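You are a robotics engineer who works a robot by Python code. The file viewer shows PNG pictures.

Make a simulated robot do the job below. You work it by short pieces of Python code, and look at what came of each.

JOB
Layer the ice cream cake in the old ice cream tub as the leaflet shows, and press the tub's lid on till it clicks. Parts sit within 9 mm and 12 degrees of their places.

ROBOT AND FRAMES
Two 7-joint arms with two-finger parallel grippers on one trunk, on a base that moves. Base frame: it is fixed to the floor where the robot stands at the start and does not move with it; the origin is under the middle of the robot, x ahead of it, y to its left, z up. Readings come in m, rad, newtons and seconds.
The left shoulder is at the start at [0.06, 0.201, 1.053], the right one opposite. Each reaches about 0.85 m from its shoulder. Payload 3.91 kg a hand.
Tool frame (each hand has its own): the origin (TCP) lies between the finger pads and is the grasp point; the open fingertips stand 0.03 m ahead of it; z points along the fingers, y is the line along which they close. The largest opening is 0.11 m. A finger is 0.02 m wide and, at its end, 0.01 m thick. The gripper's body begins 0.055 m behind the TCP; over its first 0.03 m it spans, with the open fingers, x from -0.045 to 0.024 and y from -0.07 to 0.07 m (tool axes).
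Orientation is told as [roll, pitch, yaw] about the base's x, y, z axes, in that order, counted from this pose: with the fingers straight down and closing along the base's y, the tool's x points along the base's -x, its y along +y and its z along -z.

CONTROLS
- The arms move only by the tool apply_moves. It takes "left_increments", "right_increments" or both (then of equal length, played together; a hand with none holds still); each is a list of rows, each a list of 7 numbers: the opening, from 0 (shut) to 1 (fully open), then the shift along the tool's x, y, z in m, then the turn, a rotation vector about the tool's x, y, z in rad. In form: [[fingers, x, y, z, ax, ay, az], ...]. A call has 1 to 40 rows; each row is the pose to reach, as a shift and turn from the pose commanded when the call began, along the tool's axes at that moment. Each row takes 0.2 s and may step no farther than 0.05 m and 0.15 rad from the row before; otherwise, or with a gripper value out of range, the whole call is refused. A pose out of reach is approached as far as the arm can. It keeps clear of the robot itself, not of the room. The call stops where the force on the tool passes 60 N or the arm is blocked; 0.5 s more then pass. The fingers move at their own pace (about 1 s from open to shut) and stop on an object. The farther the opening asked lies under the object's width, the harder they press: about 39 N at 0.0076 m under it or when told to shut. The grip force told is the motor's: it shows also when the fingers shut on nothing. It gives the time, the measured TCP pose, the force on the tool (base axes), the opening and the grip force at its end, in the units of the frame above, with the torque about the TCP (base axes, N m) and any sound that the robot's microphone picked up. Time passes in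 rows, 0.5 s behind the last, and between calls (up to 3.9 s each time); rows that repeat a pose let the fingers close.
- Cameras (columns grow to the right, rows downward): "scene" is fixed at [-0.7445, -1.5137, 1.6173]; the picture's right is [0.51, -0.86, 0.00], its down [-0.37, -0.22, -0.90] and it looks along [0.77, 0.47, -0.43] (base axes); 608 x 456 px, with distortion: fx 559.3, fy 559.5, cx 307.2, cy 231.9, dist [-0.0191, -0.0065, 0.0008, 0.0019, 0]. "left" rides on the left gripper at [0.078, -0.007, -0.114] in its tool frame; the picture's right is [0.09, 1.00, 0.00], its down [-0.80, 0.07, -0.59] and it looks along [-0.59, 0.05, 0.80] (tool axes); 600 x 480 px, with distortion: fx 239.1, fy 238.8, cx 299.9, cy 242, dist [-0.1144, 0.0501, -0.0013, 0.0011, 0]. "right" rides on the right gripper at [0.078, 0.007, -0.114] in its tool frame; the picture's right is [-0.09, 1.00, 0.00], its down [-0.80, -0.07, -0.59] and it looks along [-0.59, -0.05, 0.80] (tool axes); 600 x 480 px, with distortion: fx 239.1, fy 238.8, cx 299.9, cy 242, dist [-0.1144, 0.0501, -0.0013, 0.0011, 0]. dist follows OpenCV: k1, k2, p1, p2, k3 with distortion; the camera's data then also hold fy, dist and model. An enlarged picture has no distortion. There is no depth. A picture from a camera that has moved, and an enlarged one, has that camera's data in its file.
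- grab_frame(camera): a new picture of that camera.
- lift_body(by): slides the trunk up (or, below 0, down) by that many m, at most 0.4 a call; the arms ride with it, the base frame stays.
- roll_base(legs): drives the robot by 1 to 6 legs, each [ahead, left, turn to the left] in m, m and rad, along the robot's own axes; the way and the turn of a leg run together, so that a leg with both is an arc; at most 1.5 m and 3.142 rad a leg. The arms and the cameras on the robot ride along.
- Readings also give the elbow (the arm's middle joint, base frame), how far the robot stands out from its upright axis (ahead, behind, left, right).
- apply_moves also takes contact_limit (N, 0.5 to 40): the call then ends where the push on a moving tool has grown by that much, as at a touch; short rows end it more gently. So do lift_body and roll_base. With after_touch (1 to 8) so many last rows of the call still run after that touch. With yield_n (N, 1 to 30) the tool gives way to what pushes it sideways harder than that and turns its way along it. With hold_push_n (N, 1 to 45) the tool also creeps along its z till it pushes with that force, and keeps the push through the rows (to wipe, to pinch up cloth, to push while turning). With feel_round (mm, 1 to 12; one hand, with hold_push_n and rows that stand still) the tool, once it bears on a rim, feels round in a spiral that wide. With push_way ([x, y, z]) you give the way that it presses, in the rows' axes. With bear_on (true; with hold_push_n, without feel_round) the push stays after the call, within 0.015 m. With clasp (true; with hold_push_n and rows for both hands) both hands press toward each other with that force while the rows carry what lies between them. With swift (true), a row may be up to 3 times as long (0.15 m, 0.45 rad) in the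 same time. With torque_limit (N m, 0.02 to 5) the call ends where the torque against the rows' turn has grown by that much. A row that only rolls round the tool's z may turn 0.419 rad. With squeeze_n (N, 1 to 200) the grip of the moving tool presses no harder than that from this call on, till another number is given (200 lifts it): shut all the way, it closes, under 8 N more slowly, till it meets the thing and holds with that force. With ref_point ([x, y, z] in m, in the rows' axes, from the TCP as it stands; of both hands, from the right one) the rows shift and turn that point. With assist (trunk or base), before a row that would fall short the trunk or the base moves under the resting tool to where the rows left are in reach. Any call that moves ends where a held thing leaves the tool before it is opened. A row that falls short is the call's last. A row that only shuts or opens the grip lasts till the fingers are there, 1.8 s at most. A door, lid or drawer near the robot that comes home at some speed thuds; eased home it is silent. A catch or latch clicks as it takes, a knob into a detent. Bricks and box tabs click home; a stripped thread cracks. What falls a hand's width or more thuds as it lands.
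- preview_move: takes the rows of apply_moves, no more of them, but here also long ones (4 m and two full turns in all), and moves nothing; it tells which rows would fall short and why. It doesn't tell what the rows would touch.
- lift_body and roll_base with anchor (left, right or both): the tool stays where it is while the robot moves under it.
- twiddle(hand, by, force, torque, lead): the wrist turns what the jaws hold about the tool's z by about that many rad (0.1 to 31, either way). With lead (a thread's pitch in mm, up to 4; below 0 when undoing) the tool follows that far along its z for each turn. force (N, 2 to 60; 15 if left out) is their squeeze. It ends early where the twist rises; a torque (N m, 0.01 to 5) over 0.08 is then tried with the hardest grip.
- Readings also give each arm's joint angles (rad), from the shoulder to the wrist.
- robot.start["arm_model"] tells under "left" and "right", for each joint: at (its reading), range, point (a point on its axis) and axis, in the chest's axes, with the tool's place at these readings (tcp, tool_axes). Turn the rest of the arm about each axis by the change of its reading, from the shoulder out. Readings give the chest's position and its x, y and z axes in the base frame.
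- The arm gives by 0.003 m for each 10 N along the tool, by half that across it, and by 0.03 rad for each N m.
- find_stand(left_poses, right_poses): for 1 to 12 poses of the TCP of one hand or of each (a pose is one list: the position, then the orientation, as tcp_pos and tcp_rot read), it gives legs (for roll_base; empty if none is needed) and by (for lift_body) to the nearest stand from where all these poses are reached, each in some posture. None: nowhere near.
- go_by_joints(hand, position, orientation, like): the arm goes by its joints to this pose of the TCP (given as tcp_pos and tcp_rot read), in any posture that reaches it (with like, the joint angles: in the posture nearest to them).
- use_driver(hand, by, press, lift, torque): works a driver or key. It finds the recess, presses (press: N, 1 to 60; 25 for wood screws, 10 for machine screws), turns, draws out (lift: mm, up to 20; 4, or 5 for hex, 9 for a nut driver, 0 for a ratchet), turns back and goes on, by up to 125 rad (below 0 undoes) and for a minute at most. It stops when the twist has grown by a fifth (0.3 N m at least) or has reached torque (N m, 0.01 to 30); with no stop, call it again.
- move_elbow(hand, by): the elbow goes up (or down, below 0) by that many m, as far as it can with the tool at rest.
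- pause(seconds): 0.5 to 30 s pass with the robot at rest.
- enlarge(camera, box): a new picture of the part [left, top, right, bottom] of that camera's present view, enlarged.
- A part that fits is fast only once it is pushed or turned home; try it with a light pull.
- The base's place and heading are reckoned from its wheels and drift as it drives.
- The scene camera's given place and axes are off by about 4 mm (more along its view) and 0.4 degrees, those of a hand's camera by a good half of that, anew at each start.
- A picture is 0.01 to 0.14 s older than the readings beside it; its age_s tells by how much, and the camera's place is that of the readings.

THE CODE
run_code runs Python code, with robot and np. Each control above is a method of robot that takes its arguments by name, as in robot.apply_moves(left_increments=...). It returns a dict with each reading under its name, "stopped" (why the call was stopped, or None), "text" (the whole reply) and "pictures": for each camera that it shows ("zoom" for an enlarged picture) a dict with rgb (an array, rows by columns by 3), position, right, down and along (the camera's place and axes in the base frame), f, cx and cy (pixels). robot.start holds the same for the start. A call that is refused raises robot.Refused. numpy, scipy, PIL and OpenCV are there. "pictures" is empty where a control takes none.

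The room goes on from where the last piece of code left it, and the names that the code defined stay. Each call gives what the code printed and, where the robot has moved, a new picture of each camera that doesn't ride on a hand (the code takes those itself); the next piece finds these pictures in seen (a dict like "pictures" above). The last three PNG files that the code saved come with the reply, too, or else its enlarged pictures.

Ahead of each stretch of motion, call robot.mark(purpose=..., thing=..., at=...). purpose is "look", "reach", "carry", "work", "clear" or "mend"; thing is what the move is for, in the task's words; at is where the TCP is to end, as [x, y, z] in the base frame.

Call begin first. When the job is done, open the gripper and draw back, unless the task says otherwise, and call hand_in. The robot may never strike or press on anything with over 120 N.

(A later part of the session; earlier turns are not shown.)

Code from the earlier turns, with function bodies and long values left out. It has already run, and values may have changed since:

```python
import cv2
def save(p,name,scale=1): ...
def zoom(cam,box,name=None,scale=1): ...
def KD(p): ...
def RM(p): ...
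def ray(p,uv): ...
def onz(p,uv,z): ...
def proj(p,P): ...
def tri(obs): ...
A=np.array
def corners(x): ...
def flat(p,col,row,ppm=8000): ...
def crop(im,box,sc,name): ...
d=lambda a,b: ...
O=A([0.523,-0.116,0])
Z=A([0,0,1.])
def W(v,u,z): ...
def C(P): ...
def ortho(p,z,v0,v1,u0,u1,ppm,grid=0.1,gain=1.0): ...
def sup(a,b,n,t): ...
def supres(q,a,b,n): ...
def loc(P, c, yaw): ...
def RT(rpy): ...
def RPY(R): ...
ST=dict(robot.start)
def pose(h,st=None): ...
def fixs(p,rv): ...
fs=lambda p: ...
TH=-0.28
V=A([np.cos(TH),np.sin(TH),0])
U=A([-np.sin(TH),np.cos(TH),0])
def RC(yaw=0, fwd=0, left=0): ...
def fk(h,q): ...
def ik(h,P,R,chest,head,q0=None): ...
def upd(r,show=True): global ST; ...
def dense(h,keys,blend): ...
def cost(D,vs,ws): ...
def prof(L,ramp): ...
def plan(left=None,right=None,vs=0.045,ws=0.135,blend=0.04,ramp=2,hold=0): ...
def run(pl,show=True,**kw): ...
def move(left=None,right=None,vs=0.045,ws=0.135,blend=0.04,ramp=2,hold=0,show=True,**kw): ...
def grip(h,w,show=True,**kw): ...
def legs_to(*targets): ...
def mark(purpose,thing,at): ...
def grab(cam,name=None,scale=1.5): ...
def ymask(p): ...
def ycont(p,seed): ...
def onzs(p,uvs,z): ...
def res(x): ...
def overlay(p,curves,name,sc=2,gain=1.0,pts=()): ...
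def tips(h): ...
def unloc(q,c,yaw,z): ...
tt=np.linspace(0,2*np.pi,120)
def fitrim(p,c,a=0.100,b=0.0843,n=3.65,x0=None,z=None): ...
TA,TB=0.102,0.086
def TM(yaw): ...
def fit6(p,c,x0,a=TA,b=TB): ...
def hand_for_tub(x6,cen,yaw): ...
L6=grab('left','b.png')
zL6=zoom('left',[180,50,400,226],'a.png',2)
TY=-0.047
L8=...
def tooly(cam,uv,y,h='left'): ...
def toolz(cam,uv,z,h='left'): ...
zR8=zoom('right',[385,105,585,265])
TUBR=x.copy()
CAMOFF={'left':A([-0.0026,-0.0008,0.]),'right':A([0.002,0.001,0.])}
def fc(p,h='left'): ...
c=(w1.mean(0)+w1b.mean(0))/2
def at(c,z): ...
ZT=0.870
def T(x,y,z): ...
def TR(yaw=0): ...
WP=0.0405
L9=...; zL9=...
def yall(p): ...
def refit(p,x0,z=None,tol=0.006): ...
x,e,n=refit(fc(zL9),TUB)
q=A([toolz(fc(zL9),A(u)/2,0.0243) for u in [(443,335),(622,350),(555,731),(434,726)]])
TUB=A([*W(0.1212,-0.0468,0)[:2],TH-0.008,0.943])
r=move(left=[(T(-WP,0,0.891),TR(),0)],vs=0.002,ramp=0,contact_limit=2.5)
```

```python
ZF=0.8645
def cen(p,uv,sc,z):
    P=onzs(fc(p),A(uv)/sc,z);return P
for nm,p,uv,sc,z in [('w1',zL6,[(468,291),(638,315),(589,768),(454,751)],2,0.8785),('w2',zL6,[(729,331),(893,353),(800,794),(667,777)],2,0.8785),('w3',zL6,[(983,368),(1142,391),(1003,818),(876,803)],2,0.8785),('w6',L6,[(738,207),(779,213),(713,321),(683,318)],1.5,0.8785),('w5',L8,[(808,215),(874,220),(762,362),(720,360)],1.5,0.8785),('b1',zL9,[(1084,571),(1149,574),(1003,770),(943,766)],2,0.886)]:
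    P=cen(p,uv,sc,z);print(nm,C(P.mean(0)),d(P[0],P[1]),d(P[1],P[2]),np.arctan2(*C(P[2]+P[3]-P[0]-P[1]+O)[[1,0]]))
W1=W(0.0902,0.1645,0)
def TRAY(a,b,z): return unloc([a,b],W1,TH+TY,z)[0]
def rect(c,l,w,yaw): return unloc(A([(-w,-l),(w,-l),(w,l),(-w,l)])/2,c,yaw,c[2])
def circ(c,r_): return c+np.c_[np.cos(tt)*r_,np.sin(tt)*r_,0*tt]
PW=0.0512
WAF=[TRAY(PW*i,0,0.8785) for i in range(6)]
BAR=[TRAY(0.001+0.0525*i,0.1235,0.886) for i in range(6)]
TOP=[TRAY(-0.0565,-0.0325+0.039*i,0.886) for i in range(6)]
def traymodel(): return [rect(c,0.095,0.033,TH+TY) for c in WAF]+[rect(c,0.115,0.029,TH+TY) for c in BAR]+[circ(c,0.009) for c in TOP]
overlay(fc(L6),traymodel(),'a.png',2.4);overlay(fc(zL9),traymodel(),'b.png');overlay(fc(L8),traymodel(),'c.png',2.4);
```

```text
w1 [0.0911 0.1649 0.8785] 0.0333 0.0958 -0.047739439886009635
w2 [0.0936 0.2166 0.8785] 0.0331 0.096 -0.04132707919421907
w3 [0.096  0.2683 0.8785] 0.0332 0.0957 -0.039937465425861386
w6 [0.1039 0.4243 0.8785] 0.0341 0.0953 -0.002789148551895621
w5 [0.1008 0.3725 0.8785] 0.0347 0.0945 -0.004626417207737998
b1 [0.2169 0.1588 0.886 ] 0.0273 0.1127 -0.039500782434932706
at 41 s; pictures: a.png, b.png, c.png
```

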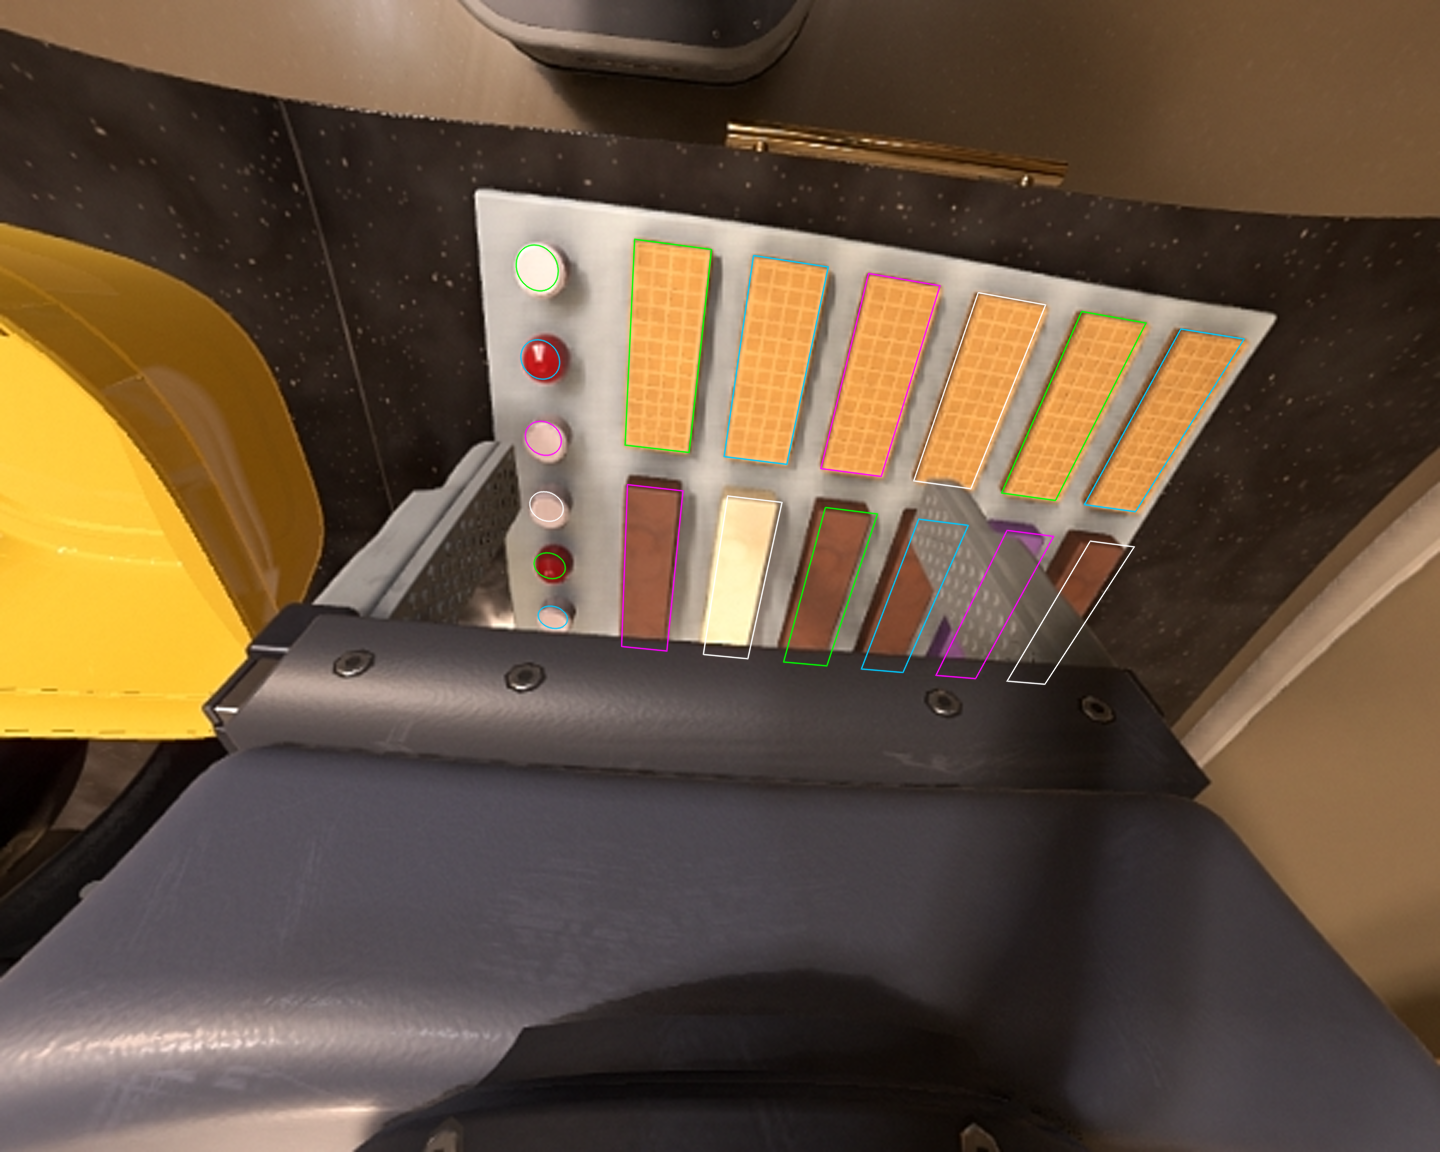

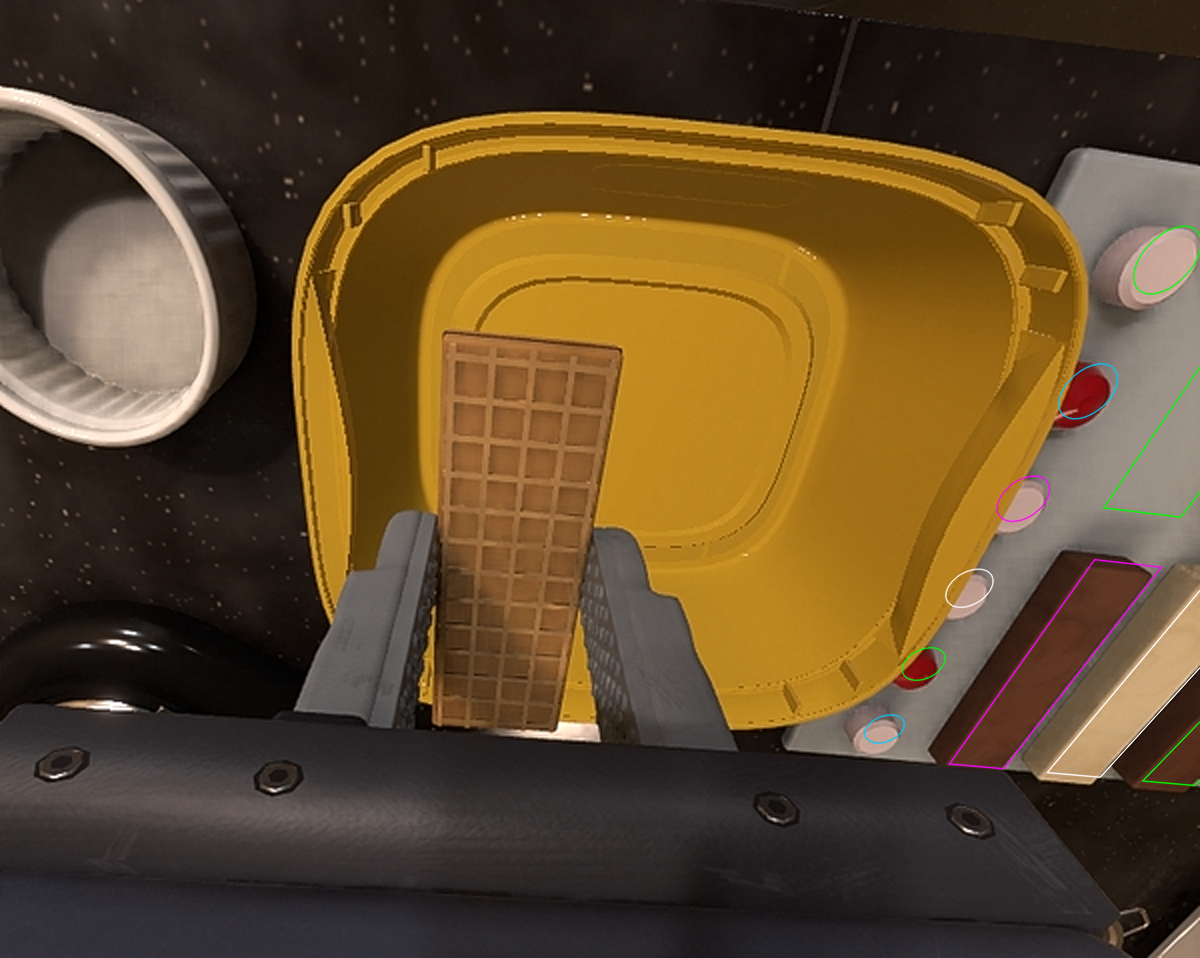

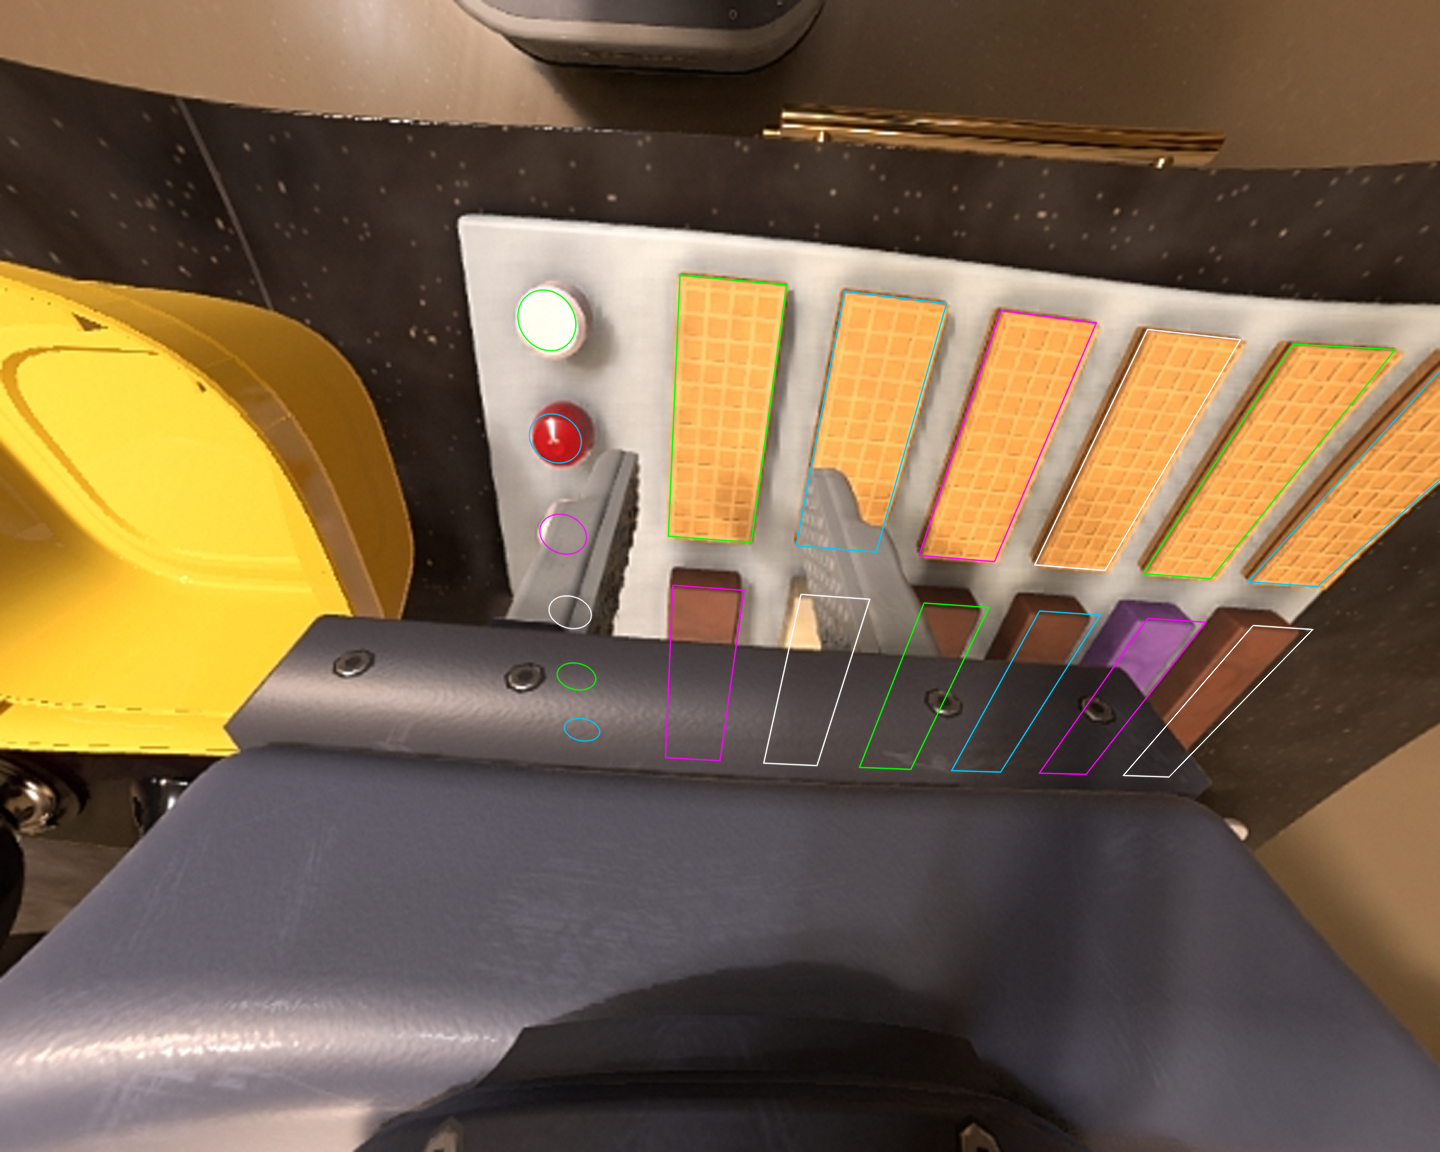

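```python
W1=W(0.0907,0.1647,0)
WAF=[TRAY(0.0517*i,0,0.8785) for i in range(6)]
BAR=[TRAY(0.0517*i,0.1238,0.886) for i in range(6)]
TOP=[TRAY(-0.0565,-0.033+0.0391*i,0.886) for i in range(6)]
WP,BP=0.040,0.0355
ZH=1.012
HELD={}
def release(thing,w):
    p,R=pose('left');mark('clear',thing,at(p,ZH));grip('left',w,show=False)
def reach(thing,c,yaw,w,zg,hover=0.022):
    p,R=pose('left');mark('reach',thing,at(c,zg));Rg=RC(TY+yaw)
    r=move(left=[(at(p,p[2]+0.045),None,None),(at(p,ZH),None,None),(at(c,ZH),Rg,w),(at(c,zg+hover),Rg,w)],blend=0.04,show=False)
    assert not r['stopped']
    HELD.update(c=c,R=Rg,zg=zg,w=w,thing=thing)
def take(wexp,sq=9,c=None):
    c=HELD['c'] if c is None else c
    r=move(left=[(at(c,HELD['zg']),HELD['R'],HELD['w'])],vs=0.012,ramp=1,show=False);assert not r['stopped']
    assert abs(ST['left_force'][2])<3,ST['left_force']
    r=grip('left',0,squeeze_n=sq,show=False);p,R=pose('left');HELD['dz']=p[2]-ZT
    print('took',HELD['thing'],'off',C(p)[:2]-C(c)[:2],'z',p[2],'w',ST['left_width'],'g',ST['left_grasp_force'],'F',ST['left_force'])
    assert abs(ST['left_width']-wexp)<0.004
def carry(x,y,zs,yaw,above=0.012):
    p,R=pose('left');P=T(x,y,zs+HELD['dz']);Rg=TR(yaw);mark('carry',HELD['thing'],P)
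    r=move(left=[(at(p,p[2]+0.04),None,0),(at(p,ZH),None,0),(at(P,ZH+0.005),Rg,0),(P+Z*above,Rg,0)],blend=0.035,show=False);assert not r['stopped']
    HELD.update(P=P,R=Rg,zs=zs)
def setdown(over=0.004,dxy=(0,0)):
    P=HELD['P']+T(*dxy,0)-T(0,0,0);p,R=pose('left')
    r=robot.apply_moves(**plan(left=[(P+Z*(p[2]-P[2])*0.5,HELD['R'],0),(P-Z*over,HELD['R'],0)],vs=0.003,ramp=0,blend=0.002),contact_limit=2.5);upd(r,False)
    p,R=pose('left');print('set',loc(p,TUB,TUB[2]),'surface z',round(p[2]-HELD['dz'],4),'expected',HELD['zs'],'|',(r['stopped'] or 'no touch')[:70],ST['left_force'])
    return p[2]-HELD['dz']
release('wafer',0.041)
reach('wafer',WAF[1],0,0.041,0.903)
z=zoom('left',[200,120,400,280]);overlay(fc(z),traymodel(),'a.png',1.5)
zr=zoom('right',[385,105,585,265]);overlay(zr,[unloc(sup(TA,TB,3.65,tt),TUBR,TUBR[2],TUBR[3])],'b.png',1.5);
```

```text
at 45 s; pictures: scene, a.png, b.png
```

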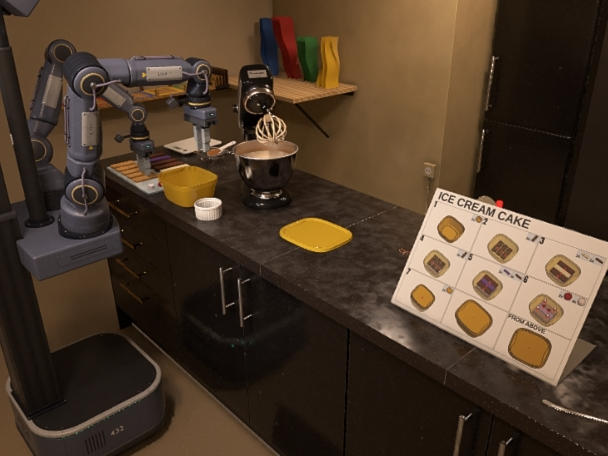

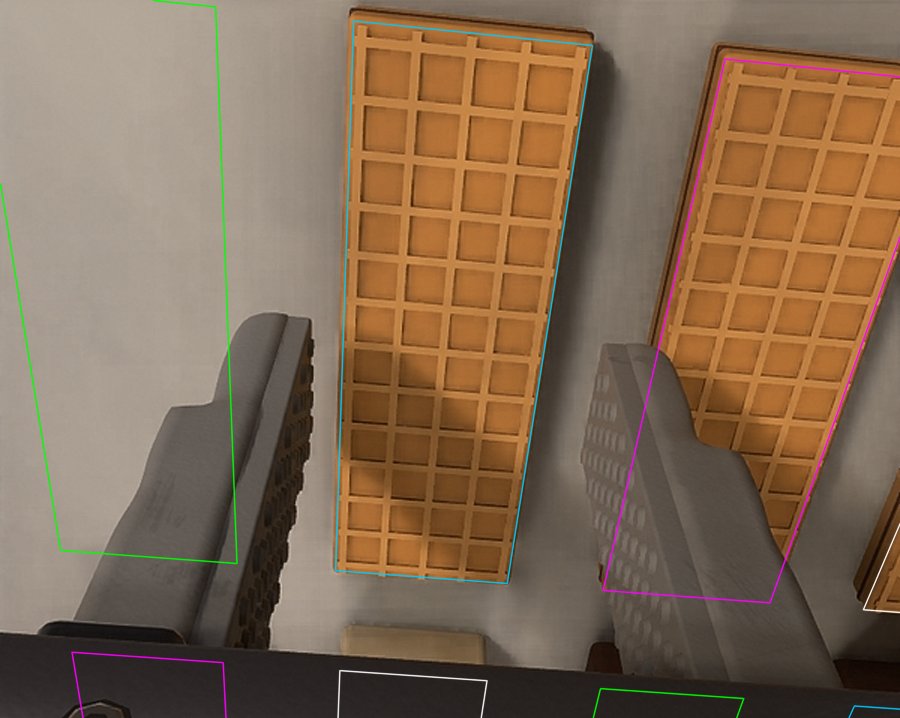

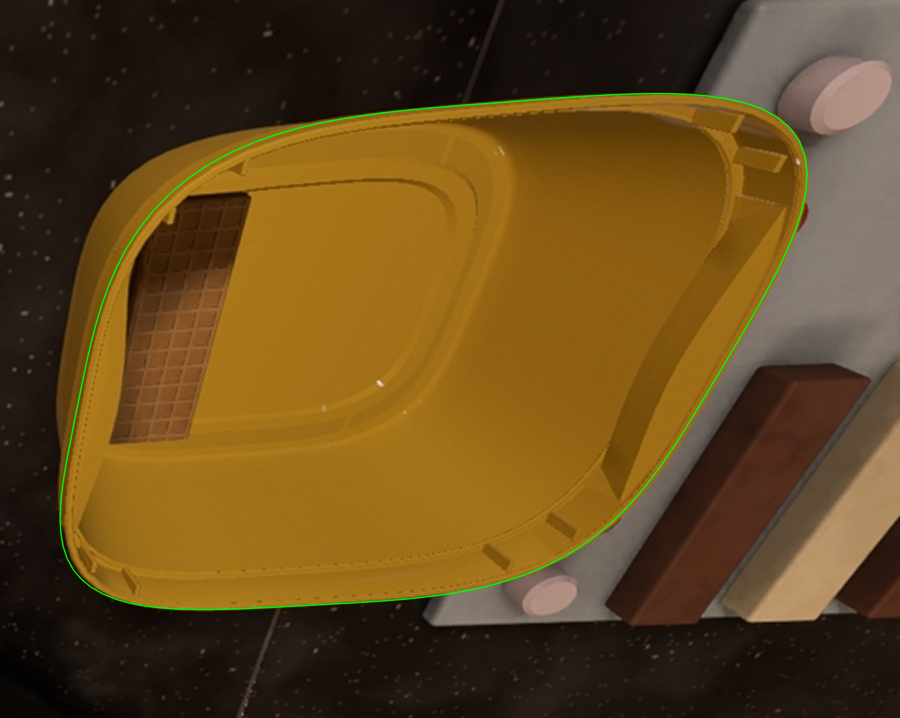

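```python
take(0.0334)
carry(WP,0,ZF,0)
s_=setdown()
assert abs(s_-ZF)<0.003
zoom('left',[130,20,530,340],'a.png',1.3)
release('wafer',0.041)
reach('wafer',WAF[2],-np.pi/2,0.104,0.903)
z=zoom('left',[130,60,470,332]);overlay(fc(z),traymodel()+[t_-Z*0.022 for t_ in tips('left')],'b.png',1.7);print(ST['left_joint angles'])
```

```text
took wafer off [-0.0005 -0.0018] z 0.9022 w 0.0335 g 9.7 F [1.1, -0.6, -0.1]
set [0.0384 0.0007] surface z 0.8641 expected 0.8645 | stopped in row 7 (left hand): the force on the tool changed by as much [-0.6, -0.3, -0.5]
[0.065, 0.475, 0.124, 1.902, -0.538, 0.866, -1.19]
at 57 s; pictures: scene, a.png, b.png
```

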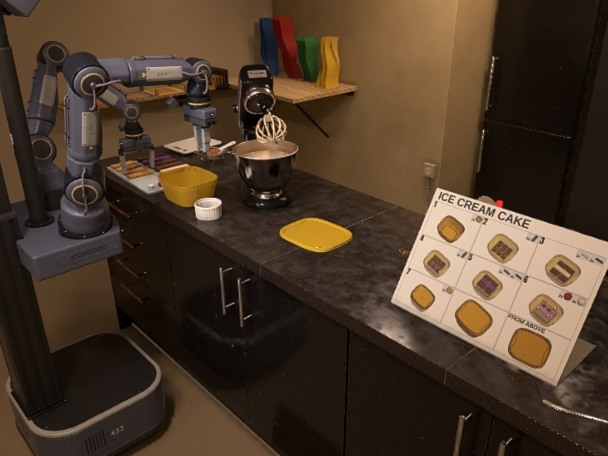

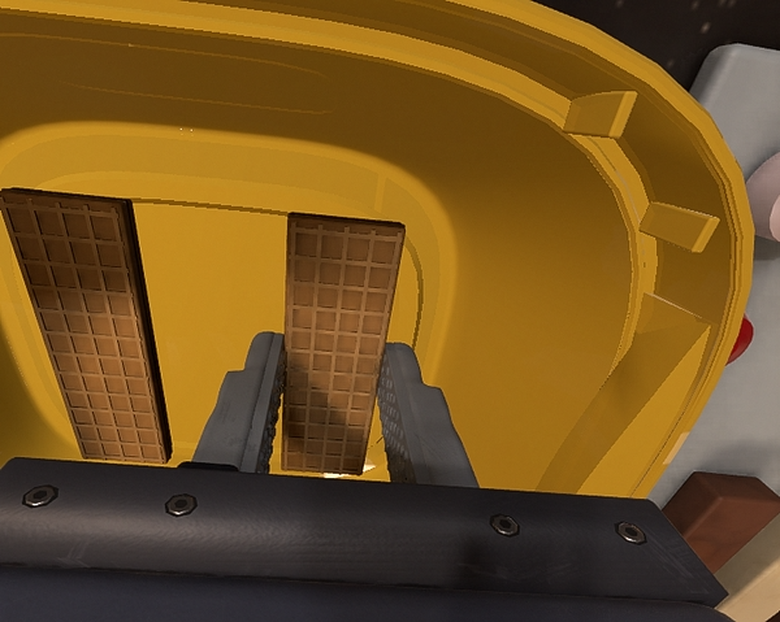

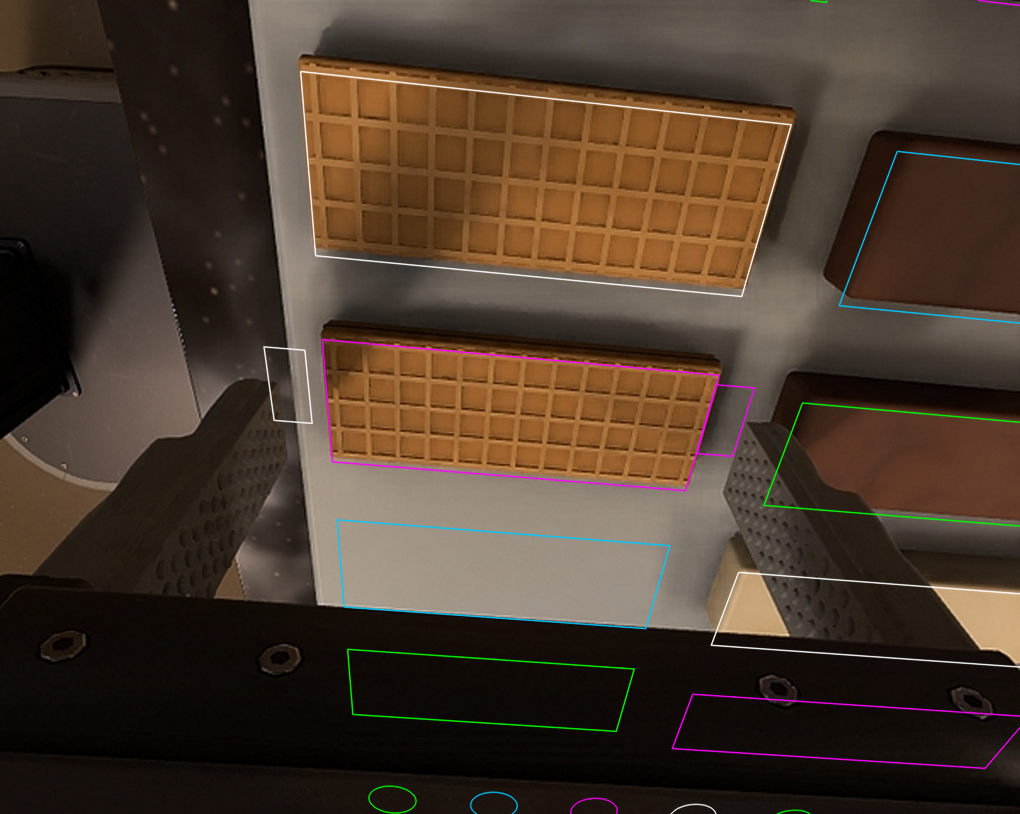

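```python
print(C(pose('left')[0]),C(WAF[2]),ST['left_width'])
HELD['w']=0.107
take(0.096,c=WAF[2]+U*0.001+V*0.0005)
carry(-0.001,0,ZF,-np.pi/2,above=0.02)
z=zoom('left',[100,20,500,340]);overlay(fc(z),[unloc(sup(TA,TB,3.65,tt),TUB,TUB[2],0.942)]+[rect(T(i*WP,0,ZF+0.0085),0.096,0.0335,TUB[2]) for i in (-1,0,1)]+[t_-Z*0.02 for t_ in tips('left')],'a.png',1.7);print(loc(pose('left')[0],TUB,TUB[2]))
```

```text
[0.094 0.269 0.923] [0.0956 0.268  0.8785] 0.1043
took wafer off [0.0009 0.0007] z 0.9032 w 0.0955 g 9.4 F [-0.8, -0.7, 1.6]
[-0.0025  0.0006]
at 63 s; pictures: scene, a.png
```

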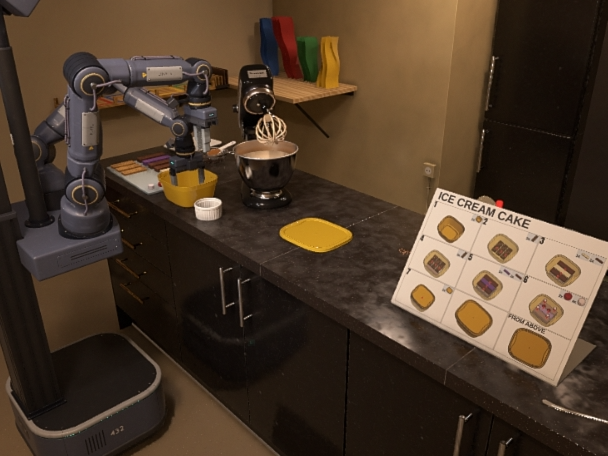

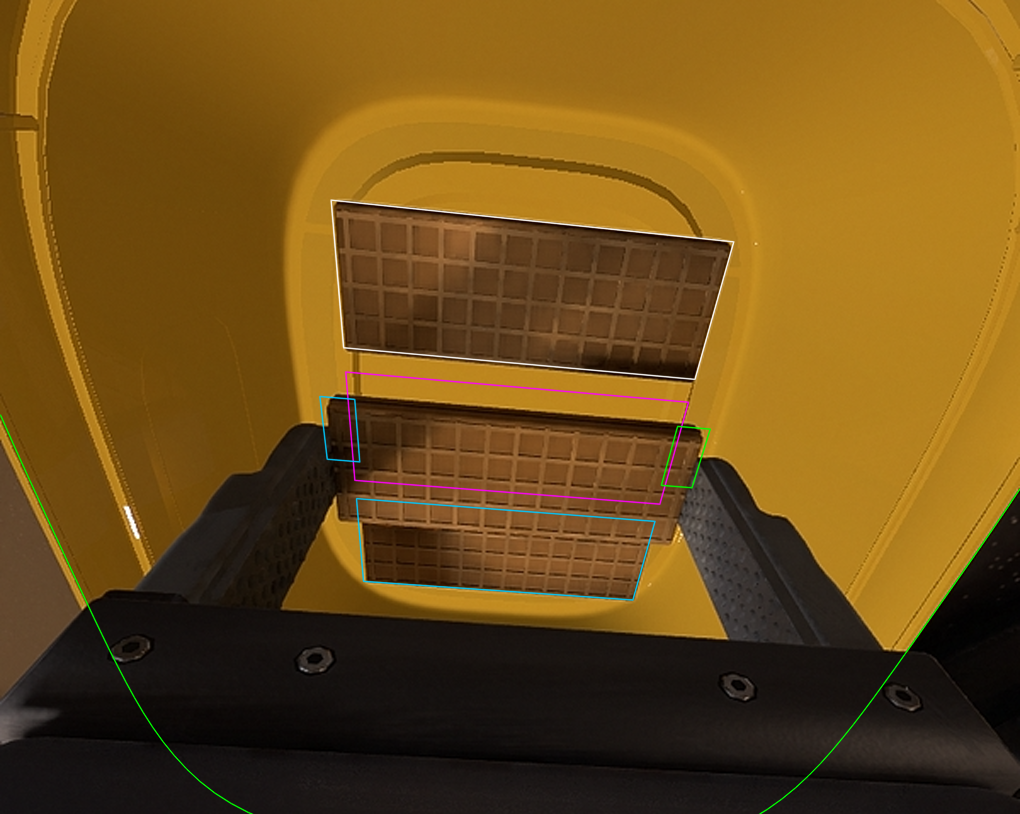

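```python
s_=setdown()
assert abs(s_-ZF)<0.003
release('wafer',0.102)
reach('chocolate ice cream bar',BAR[0],0,0.040,0.905,hover=0.03)
z=zoom('left',[200,120,400,280]);overlay(fc(z),traymodel()[3:],'a.png',1.5)
def rcheck(name='b.png',sc=1.3):
    zr=zoom('right',[385,105,585,265]);overlay(zr,[unloc(sup(TA,TB,3.65,tt),TUBR,TUBR[2],TUBR[3])],name,sc,1.2);return zr
rcheck();
```

```text
set [-0.001   0.0003] surface z 0.8653 expected 0.8645 | stopped in row 9 (left hand): the force on the tool changed by as much [0.6, -0.5, -0.7]
at 70 s; pictures: scene, a.png, b.png
```

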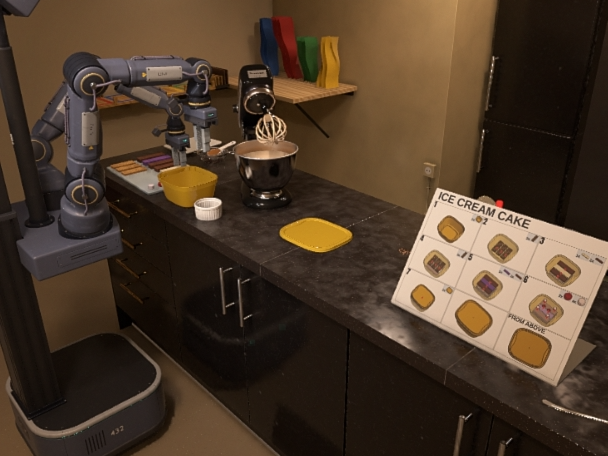

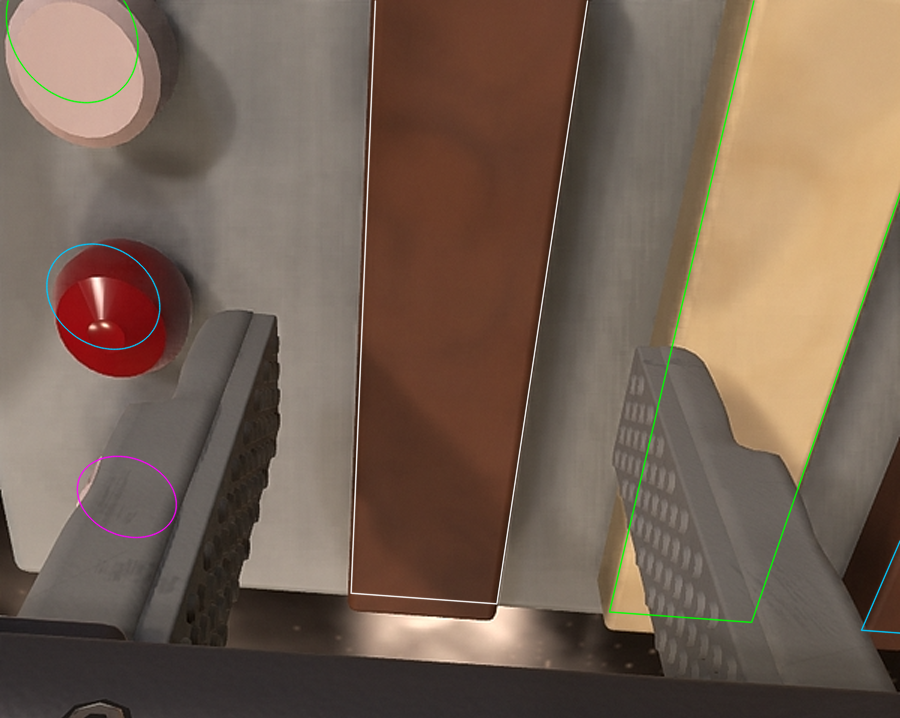

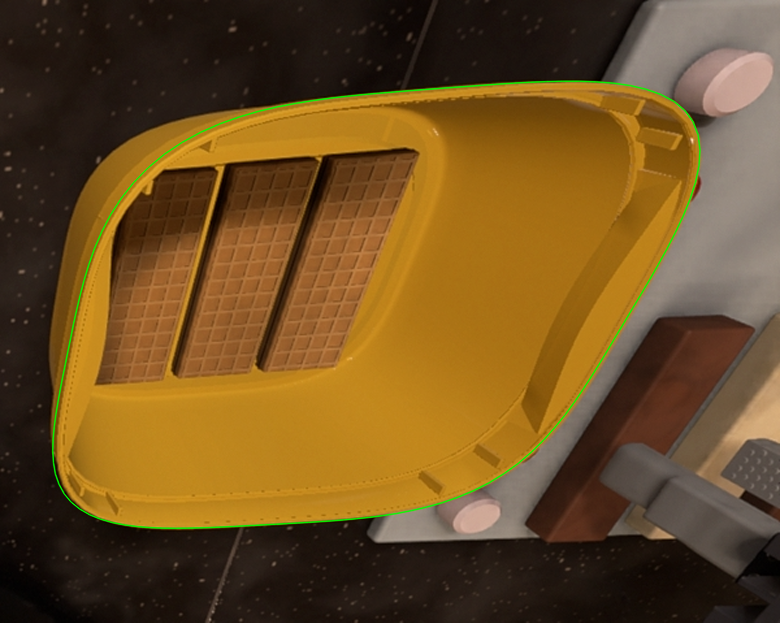

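```python
print(ST['left_width'],C(pose('left')[0]),ST['left_tcp_rot'])
r=robot.enlarge(camera='left',box=[170,70,430,278]);z=r['pictures']['zoom'];print(r.keys())
overlay(fc(z),traymodel()[3:],'a.png',2);zB=z
```

```text
0.0514 [0.2149 0.1601 0.9345] [-0.005, -0.001, -0.325]
dict_keys(['stopped', 'text', '2.17 times; it has an f, cx and cy of its own', 'pictures'])
at 70 s; pictures: a.png
```

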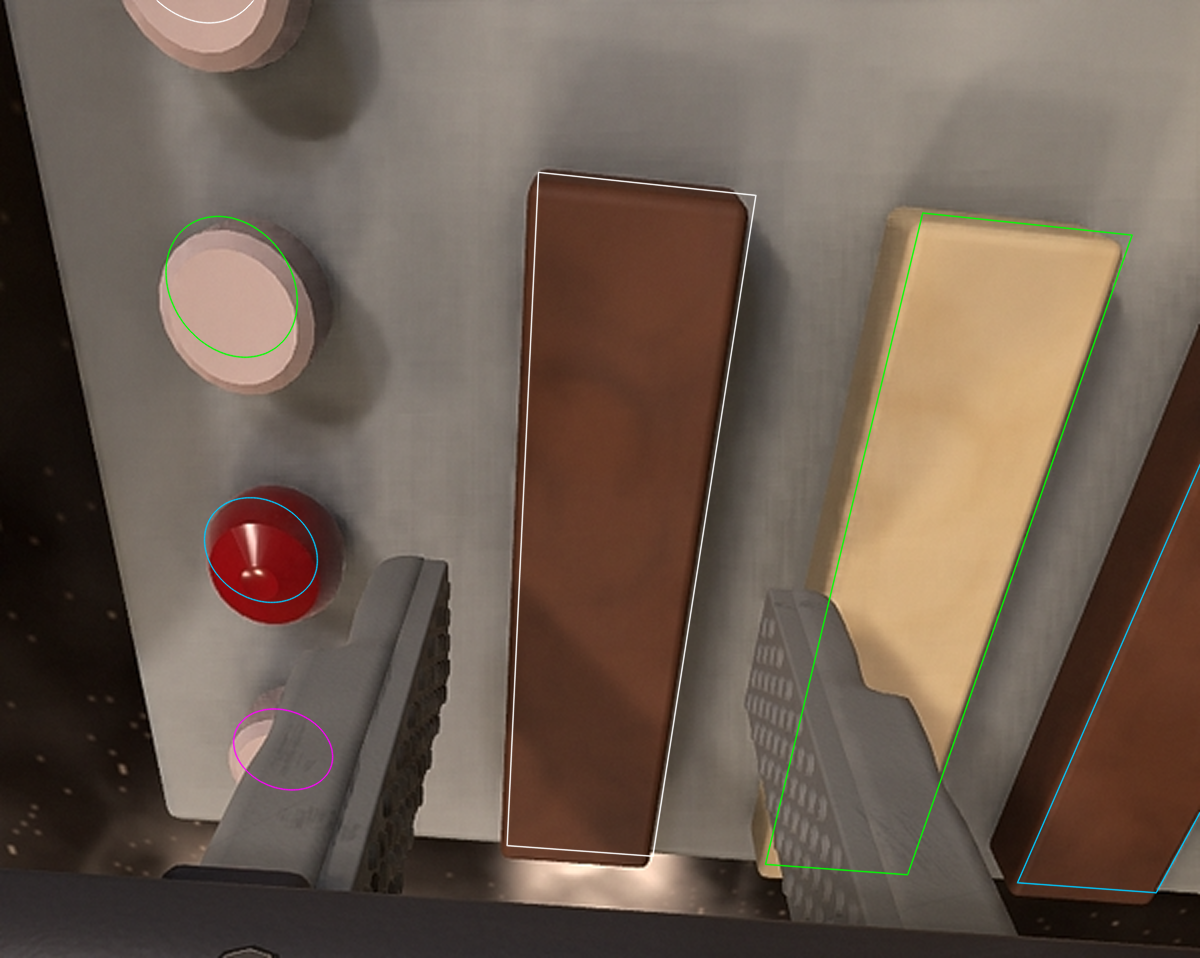

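```python
P=cen(zB,[(528,190),(748,211),(650,867),(501,857)],2,0.885);print(C(P),C(P.mean(0)),loc(P.mean(0),W1,TH+TY))
print(loc(cen(zB,[(230,315),(258,582)],2,0.886),W1,TH+TY))
BAR=[TRAY(0.0517*i-0.0003,0.1267,0.886) for i in range(6)]
HELD['c']=BAR[0];HELD['w']=0.038
r=move(left=[(at(BAR[0],0.919),HELD['R'],0.038)],vs=0.01,ramp=1);print(r['text'])
```

```text
[[0.1585 0.1458 0.885 ]
 [0.1597 0.1755 0.885 ]
 [0.2764 0.1706 0.885 ]
 [0.2752 0.1406 0.885 ]] [0.2175 0.1581 0.885 ] [-0.0006  0.1269]
[[-0.0571  0.0878]
 [-0.0575  0.129 ]]
t 71.3 stopped None base [-0.3342  0.0564] -0.005 chest z 1.0517 {"left joints allow a turn about the tool's z of": [3.665, -3.491]}
  left [0.2184 0.1587 0.9182] rot [-0.003  0.001 -0.053] w 0.0391 g 0.0 F [1.3, 0.7, 0.2] T [-0.01, -0.01, 0.02] elb [-0.03  0.26  1.28]
  right [ 0.0413 -0.2903  1.1404] rot [-0.004  0.005 -0.002] w 0.0257 g 0.0 F [0.0, -1.0, -0.2] T [0.02, 0.0, -0.01] elb [-0.27 -0.26  1.37]
t: 71.3
left_tcp_pos: [0.7768, -0.0238, 0.9182]
left_tcp_rot: [-0.003, 0.001, -0.333]
left_force: [1.3, 0.7, 0.2]
left_wrist_torque: [-0.01, -0.01, 0.02]
left_width: 0.0391
left_grasp_force: 0.0
left_joint angles: [-0.314, 0.86, -0.138, 1.358, -0.274, 1.023, 0.325]
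left_elbow: [0.5635, 0.1428, 1.2846]
right_tcp_pos: [0.4825, -0.4064, 1.1404]
right_tcp_rot: [-0.004, 0.005, -0.282]
right_force: [0.0, -1.0, -0.2]
right_wrist_torque: [0.02, 0.0, -0.01]
right_width: 0.0257
right_grasp_force: 0.0
right_joint angles: [0.436, 0.023, 0.344, 1.592, -0.361, 1.501, -0.077]
right_elbow: [0.1912, -0.2959, 1.3686]
left joints allow a turn about the tool's z of: [3.665, -3.491]
trunk travel left (down, up): [-0.497, 0.093]
robot x, y, heading: [0.2174, 0.0306, -0.285]
stands out: [0.606, 0.287, 0.29, 0.401]
chest position: [0.2157, 0.0297, 1.0517]
chest axes: [[0.9599, -0.2802, -0.0019], [0.2802, 0.9599, 0.0006], [0.0016, -0.0011, 1.0]]
at 71 s; pictures: scene
```

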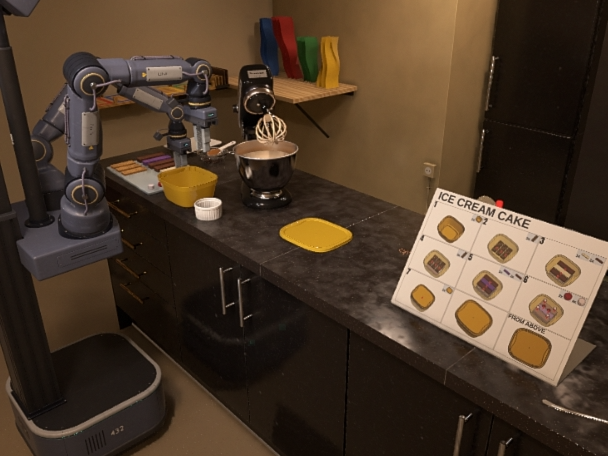

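```python
BP=0.036;WP=0.0405
take(0.030,sq=12)
carry(0,BP,ZF+0.009,-np.pi/2,above=0.012)
def lcheck(name,rects=(),box=[100,20,500,340],sc=1.5,gain=1.2):
    z=zoom('left',box);overlay(fc(z),[unloc(sup(TA,TB,3.65,tt),TUB,TUB[2],0.942)]+list(rects),name,sc,gain);return z
def barrects(z): return [rect(T(0,i*BP,z),0.030,0.117,TUB[2]) for i in (-1,0,1)]
s_=setdown();Z1=s_
assert abs(s_-ZF-0.009)<0.003
lcheck('a.png',barrects(Z1+0.0155));
```

```text
took chocolate ice cream bar off [-0.0005 -0.001 ] z 0.9048 w 0.0293 g 10.5 F [-0.6, -0.8, 0.9]
set [0.001  0.0371] surface z 0.8721 expected 0.8735 | no touch [0.0, -0.6, 1.6]
at 79 s; pictures: scene, a.png
```

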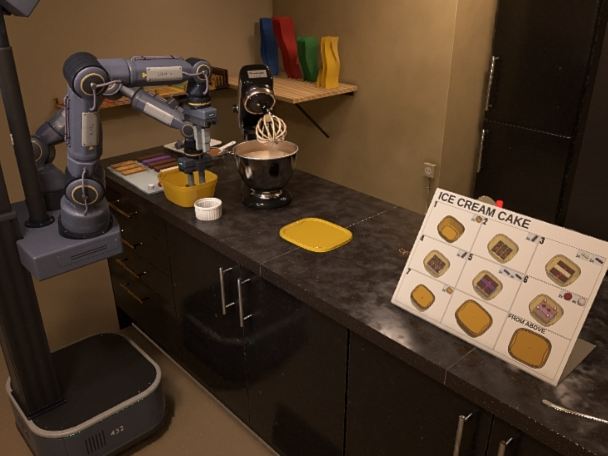

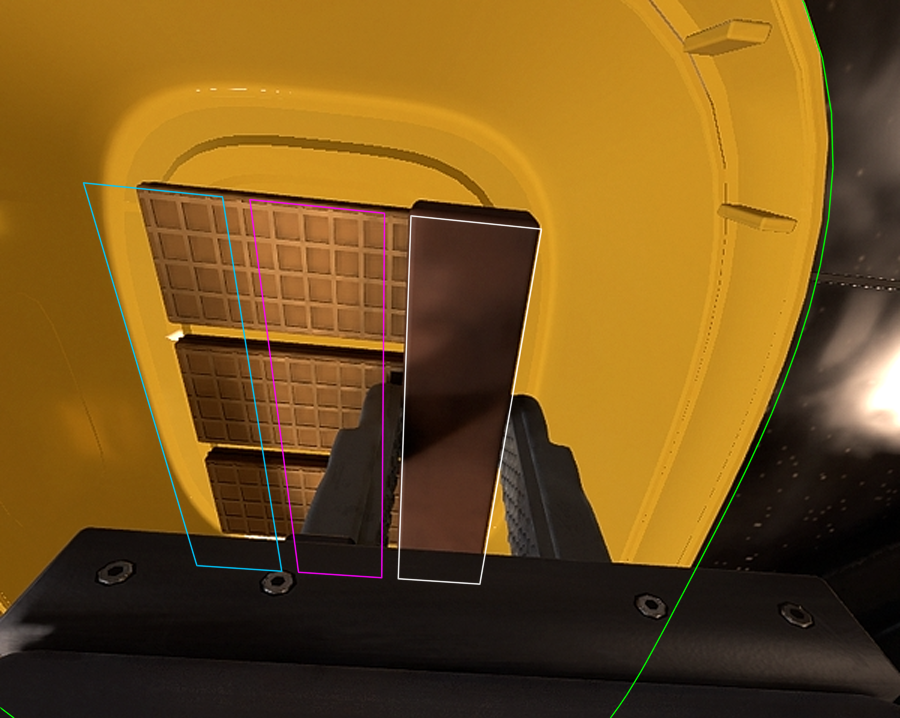

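```python
Z1=0.8725
release('chocolate ice cream bar',0.036)
reach('chocolate ice cream bar',BAR[2],0,0.039,0.905,hover=0.022)
z=zoom('left',[170,70,430,278]);overlay(fc(z),traymodel()[7:12],'b.png',1.4);print(ST['left_width'],C(pose('left')[0])-C(BAR[2]))
rcheck('c.png');
```

```text
0.0393 [0.0024 0.     0.0404]
at 83 s; pictures: scene, b.png, c.png
```

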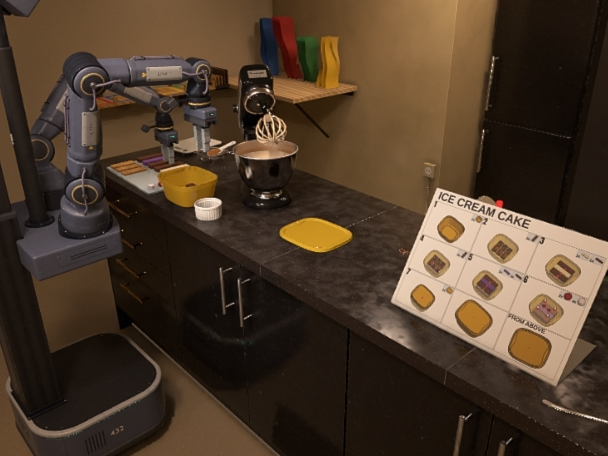

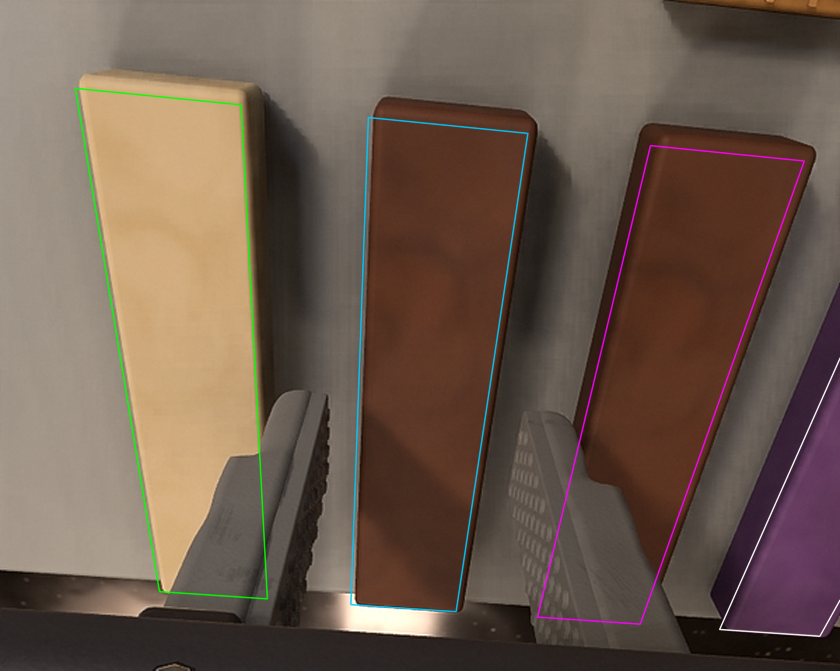

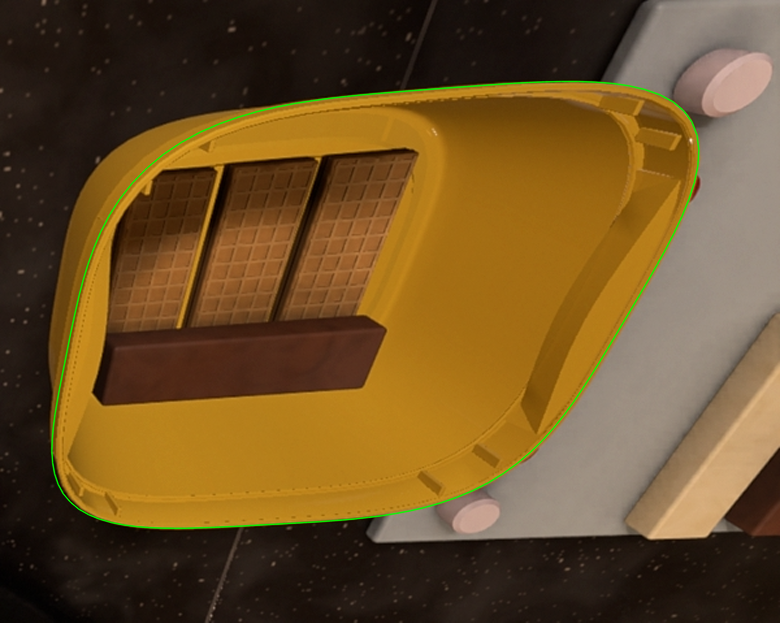

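```python
BAR=[TRAY(0.052*i-0.0002,0.126,0.886) for i in range(6)]
take(0.030,sq=12,c=BAR[2])
carry(0,-BP,Z1,-np.pi/2,above=0.012)
s_=setdown()
assert abs(s_-Z1)<0.003
lcheck('a.png',barrects(Z1+0.0155))
release('chocolate ice cream bar',0.036)
reach('vanilla ice cream bar',BAR[1],0,0.039,0.911,hover=0.016)
z=zoom('left',[170,70,430,278]);overlay(fc(z),traymodel()[7:8],'b.png',1.2);print(ST['left_width'],C(pose('left')[0])-C(BAR[1]))
rcheck('c.png');
```

```text
took chocolate ice cream bar off [-0.0018  0.0003] z 0.9068 w 0.0293 g 10.9 F [0.2, 0.4, -0.3]
set [-0.0007 -0.0376] surface z 0.8703 expected 0.8725 | no touch [-0.5, -0.5, 1.8]
0.0396 [0.0009 0.0028 0.0407]
at 96 s; pictures: scene, a.png, b.png, c.png
```

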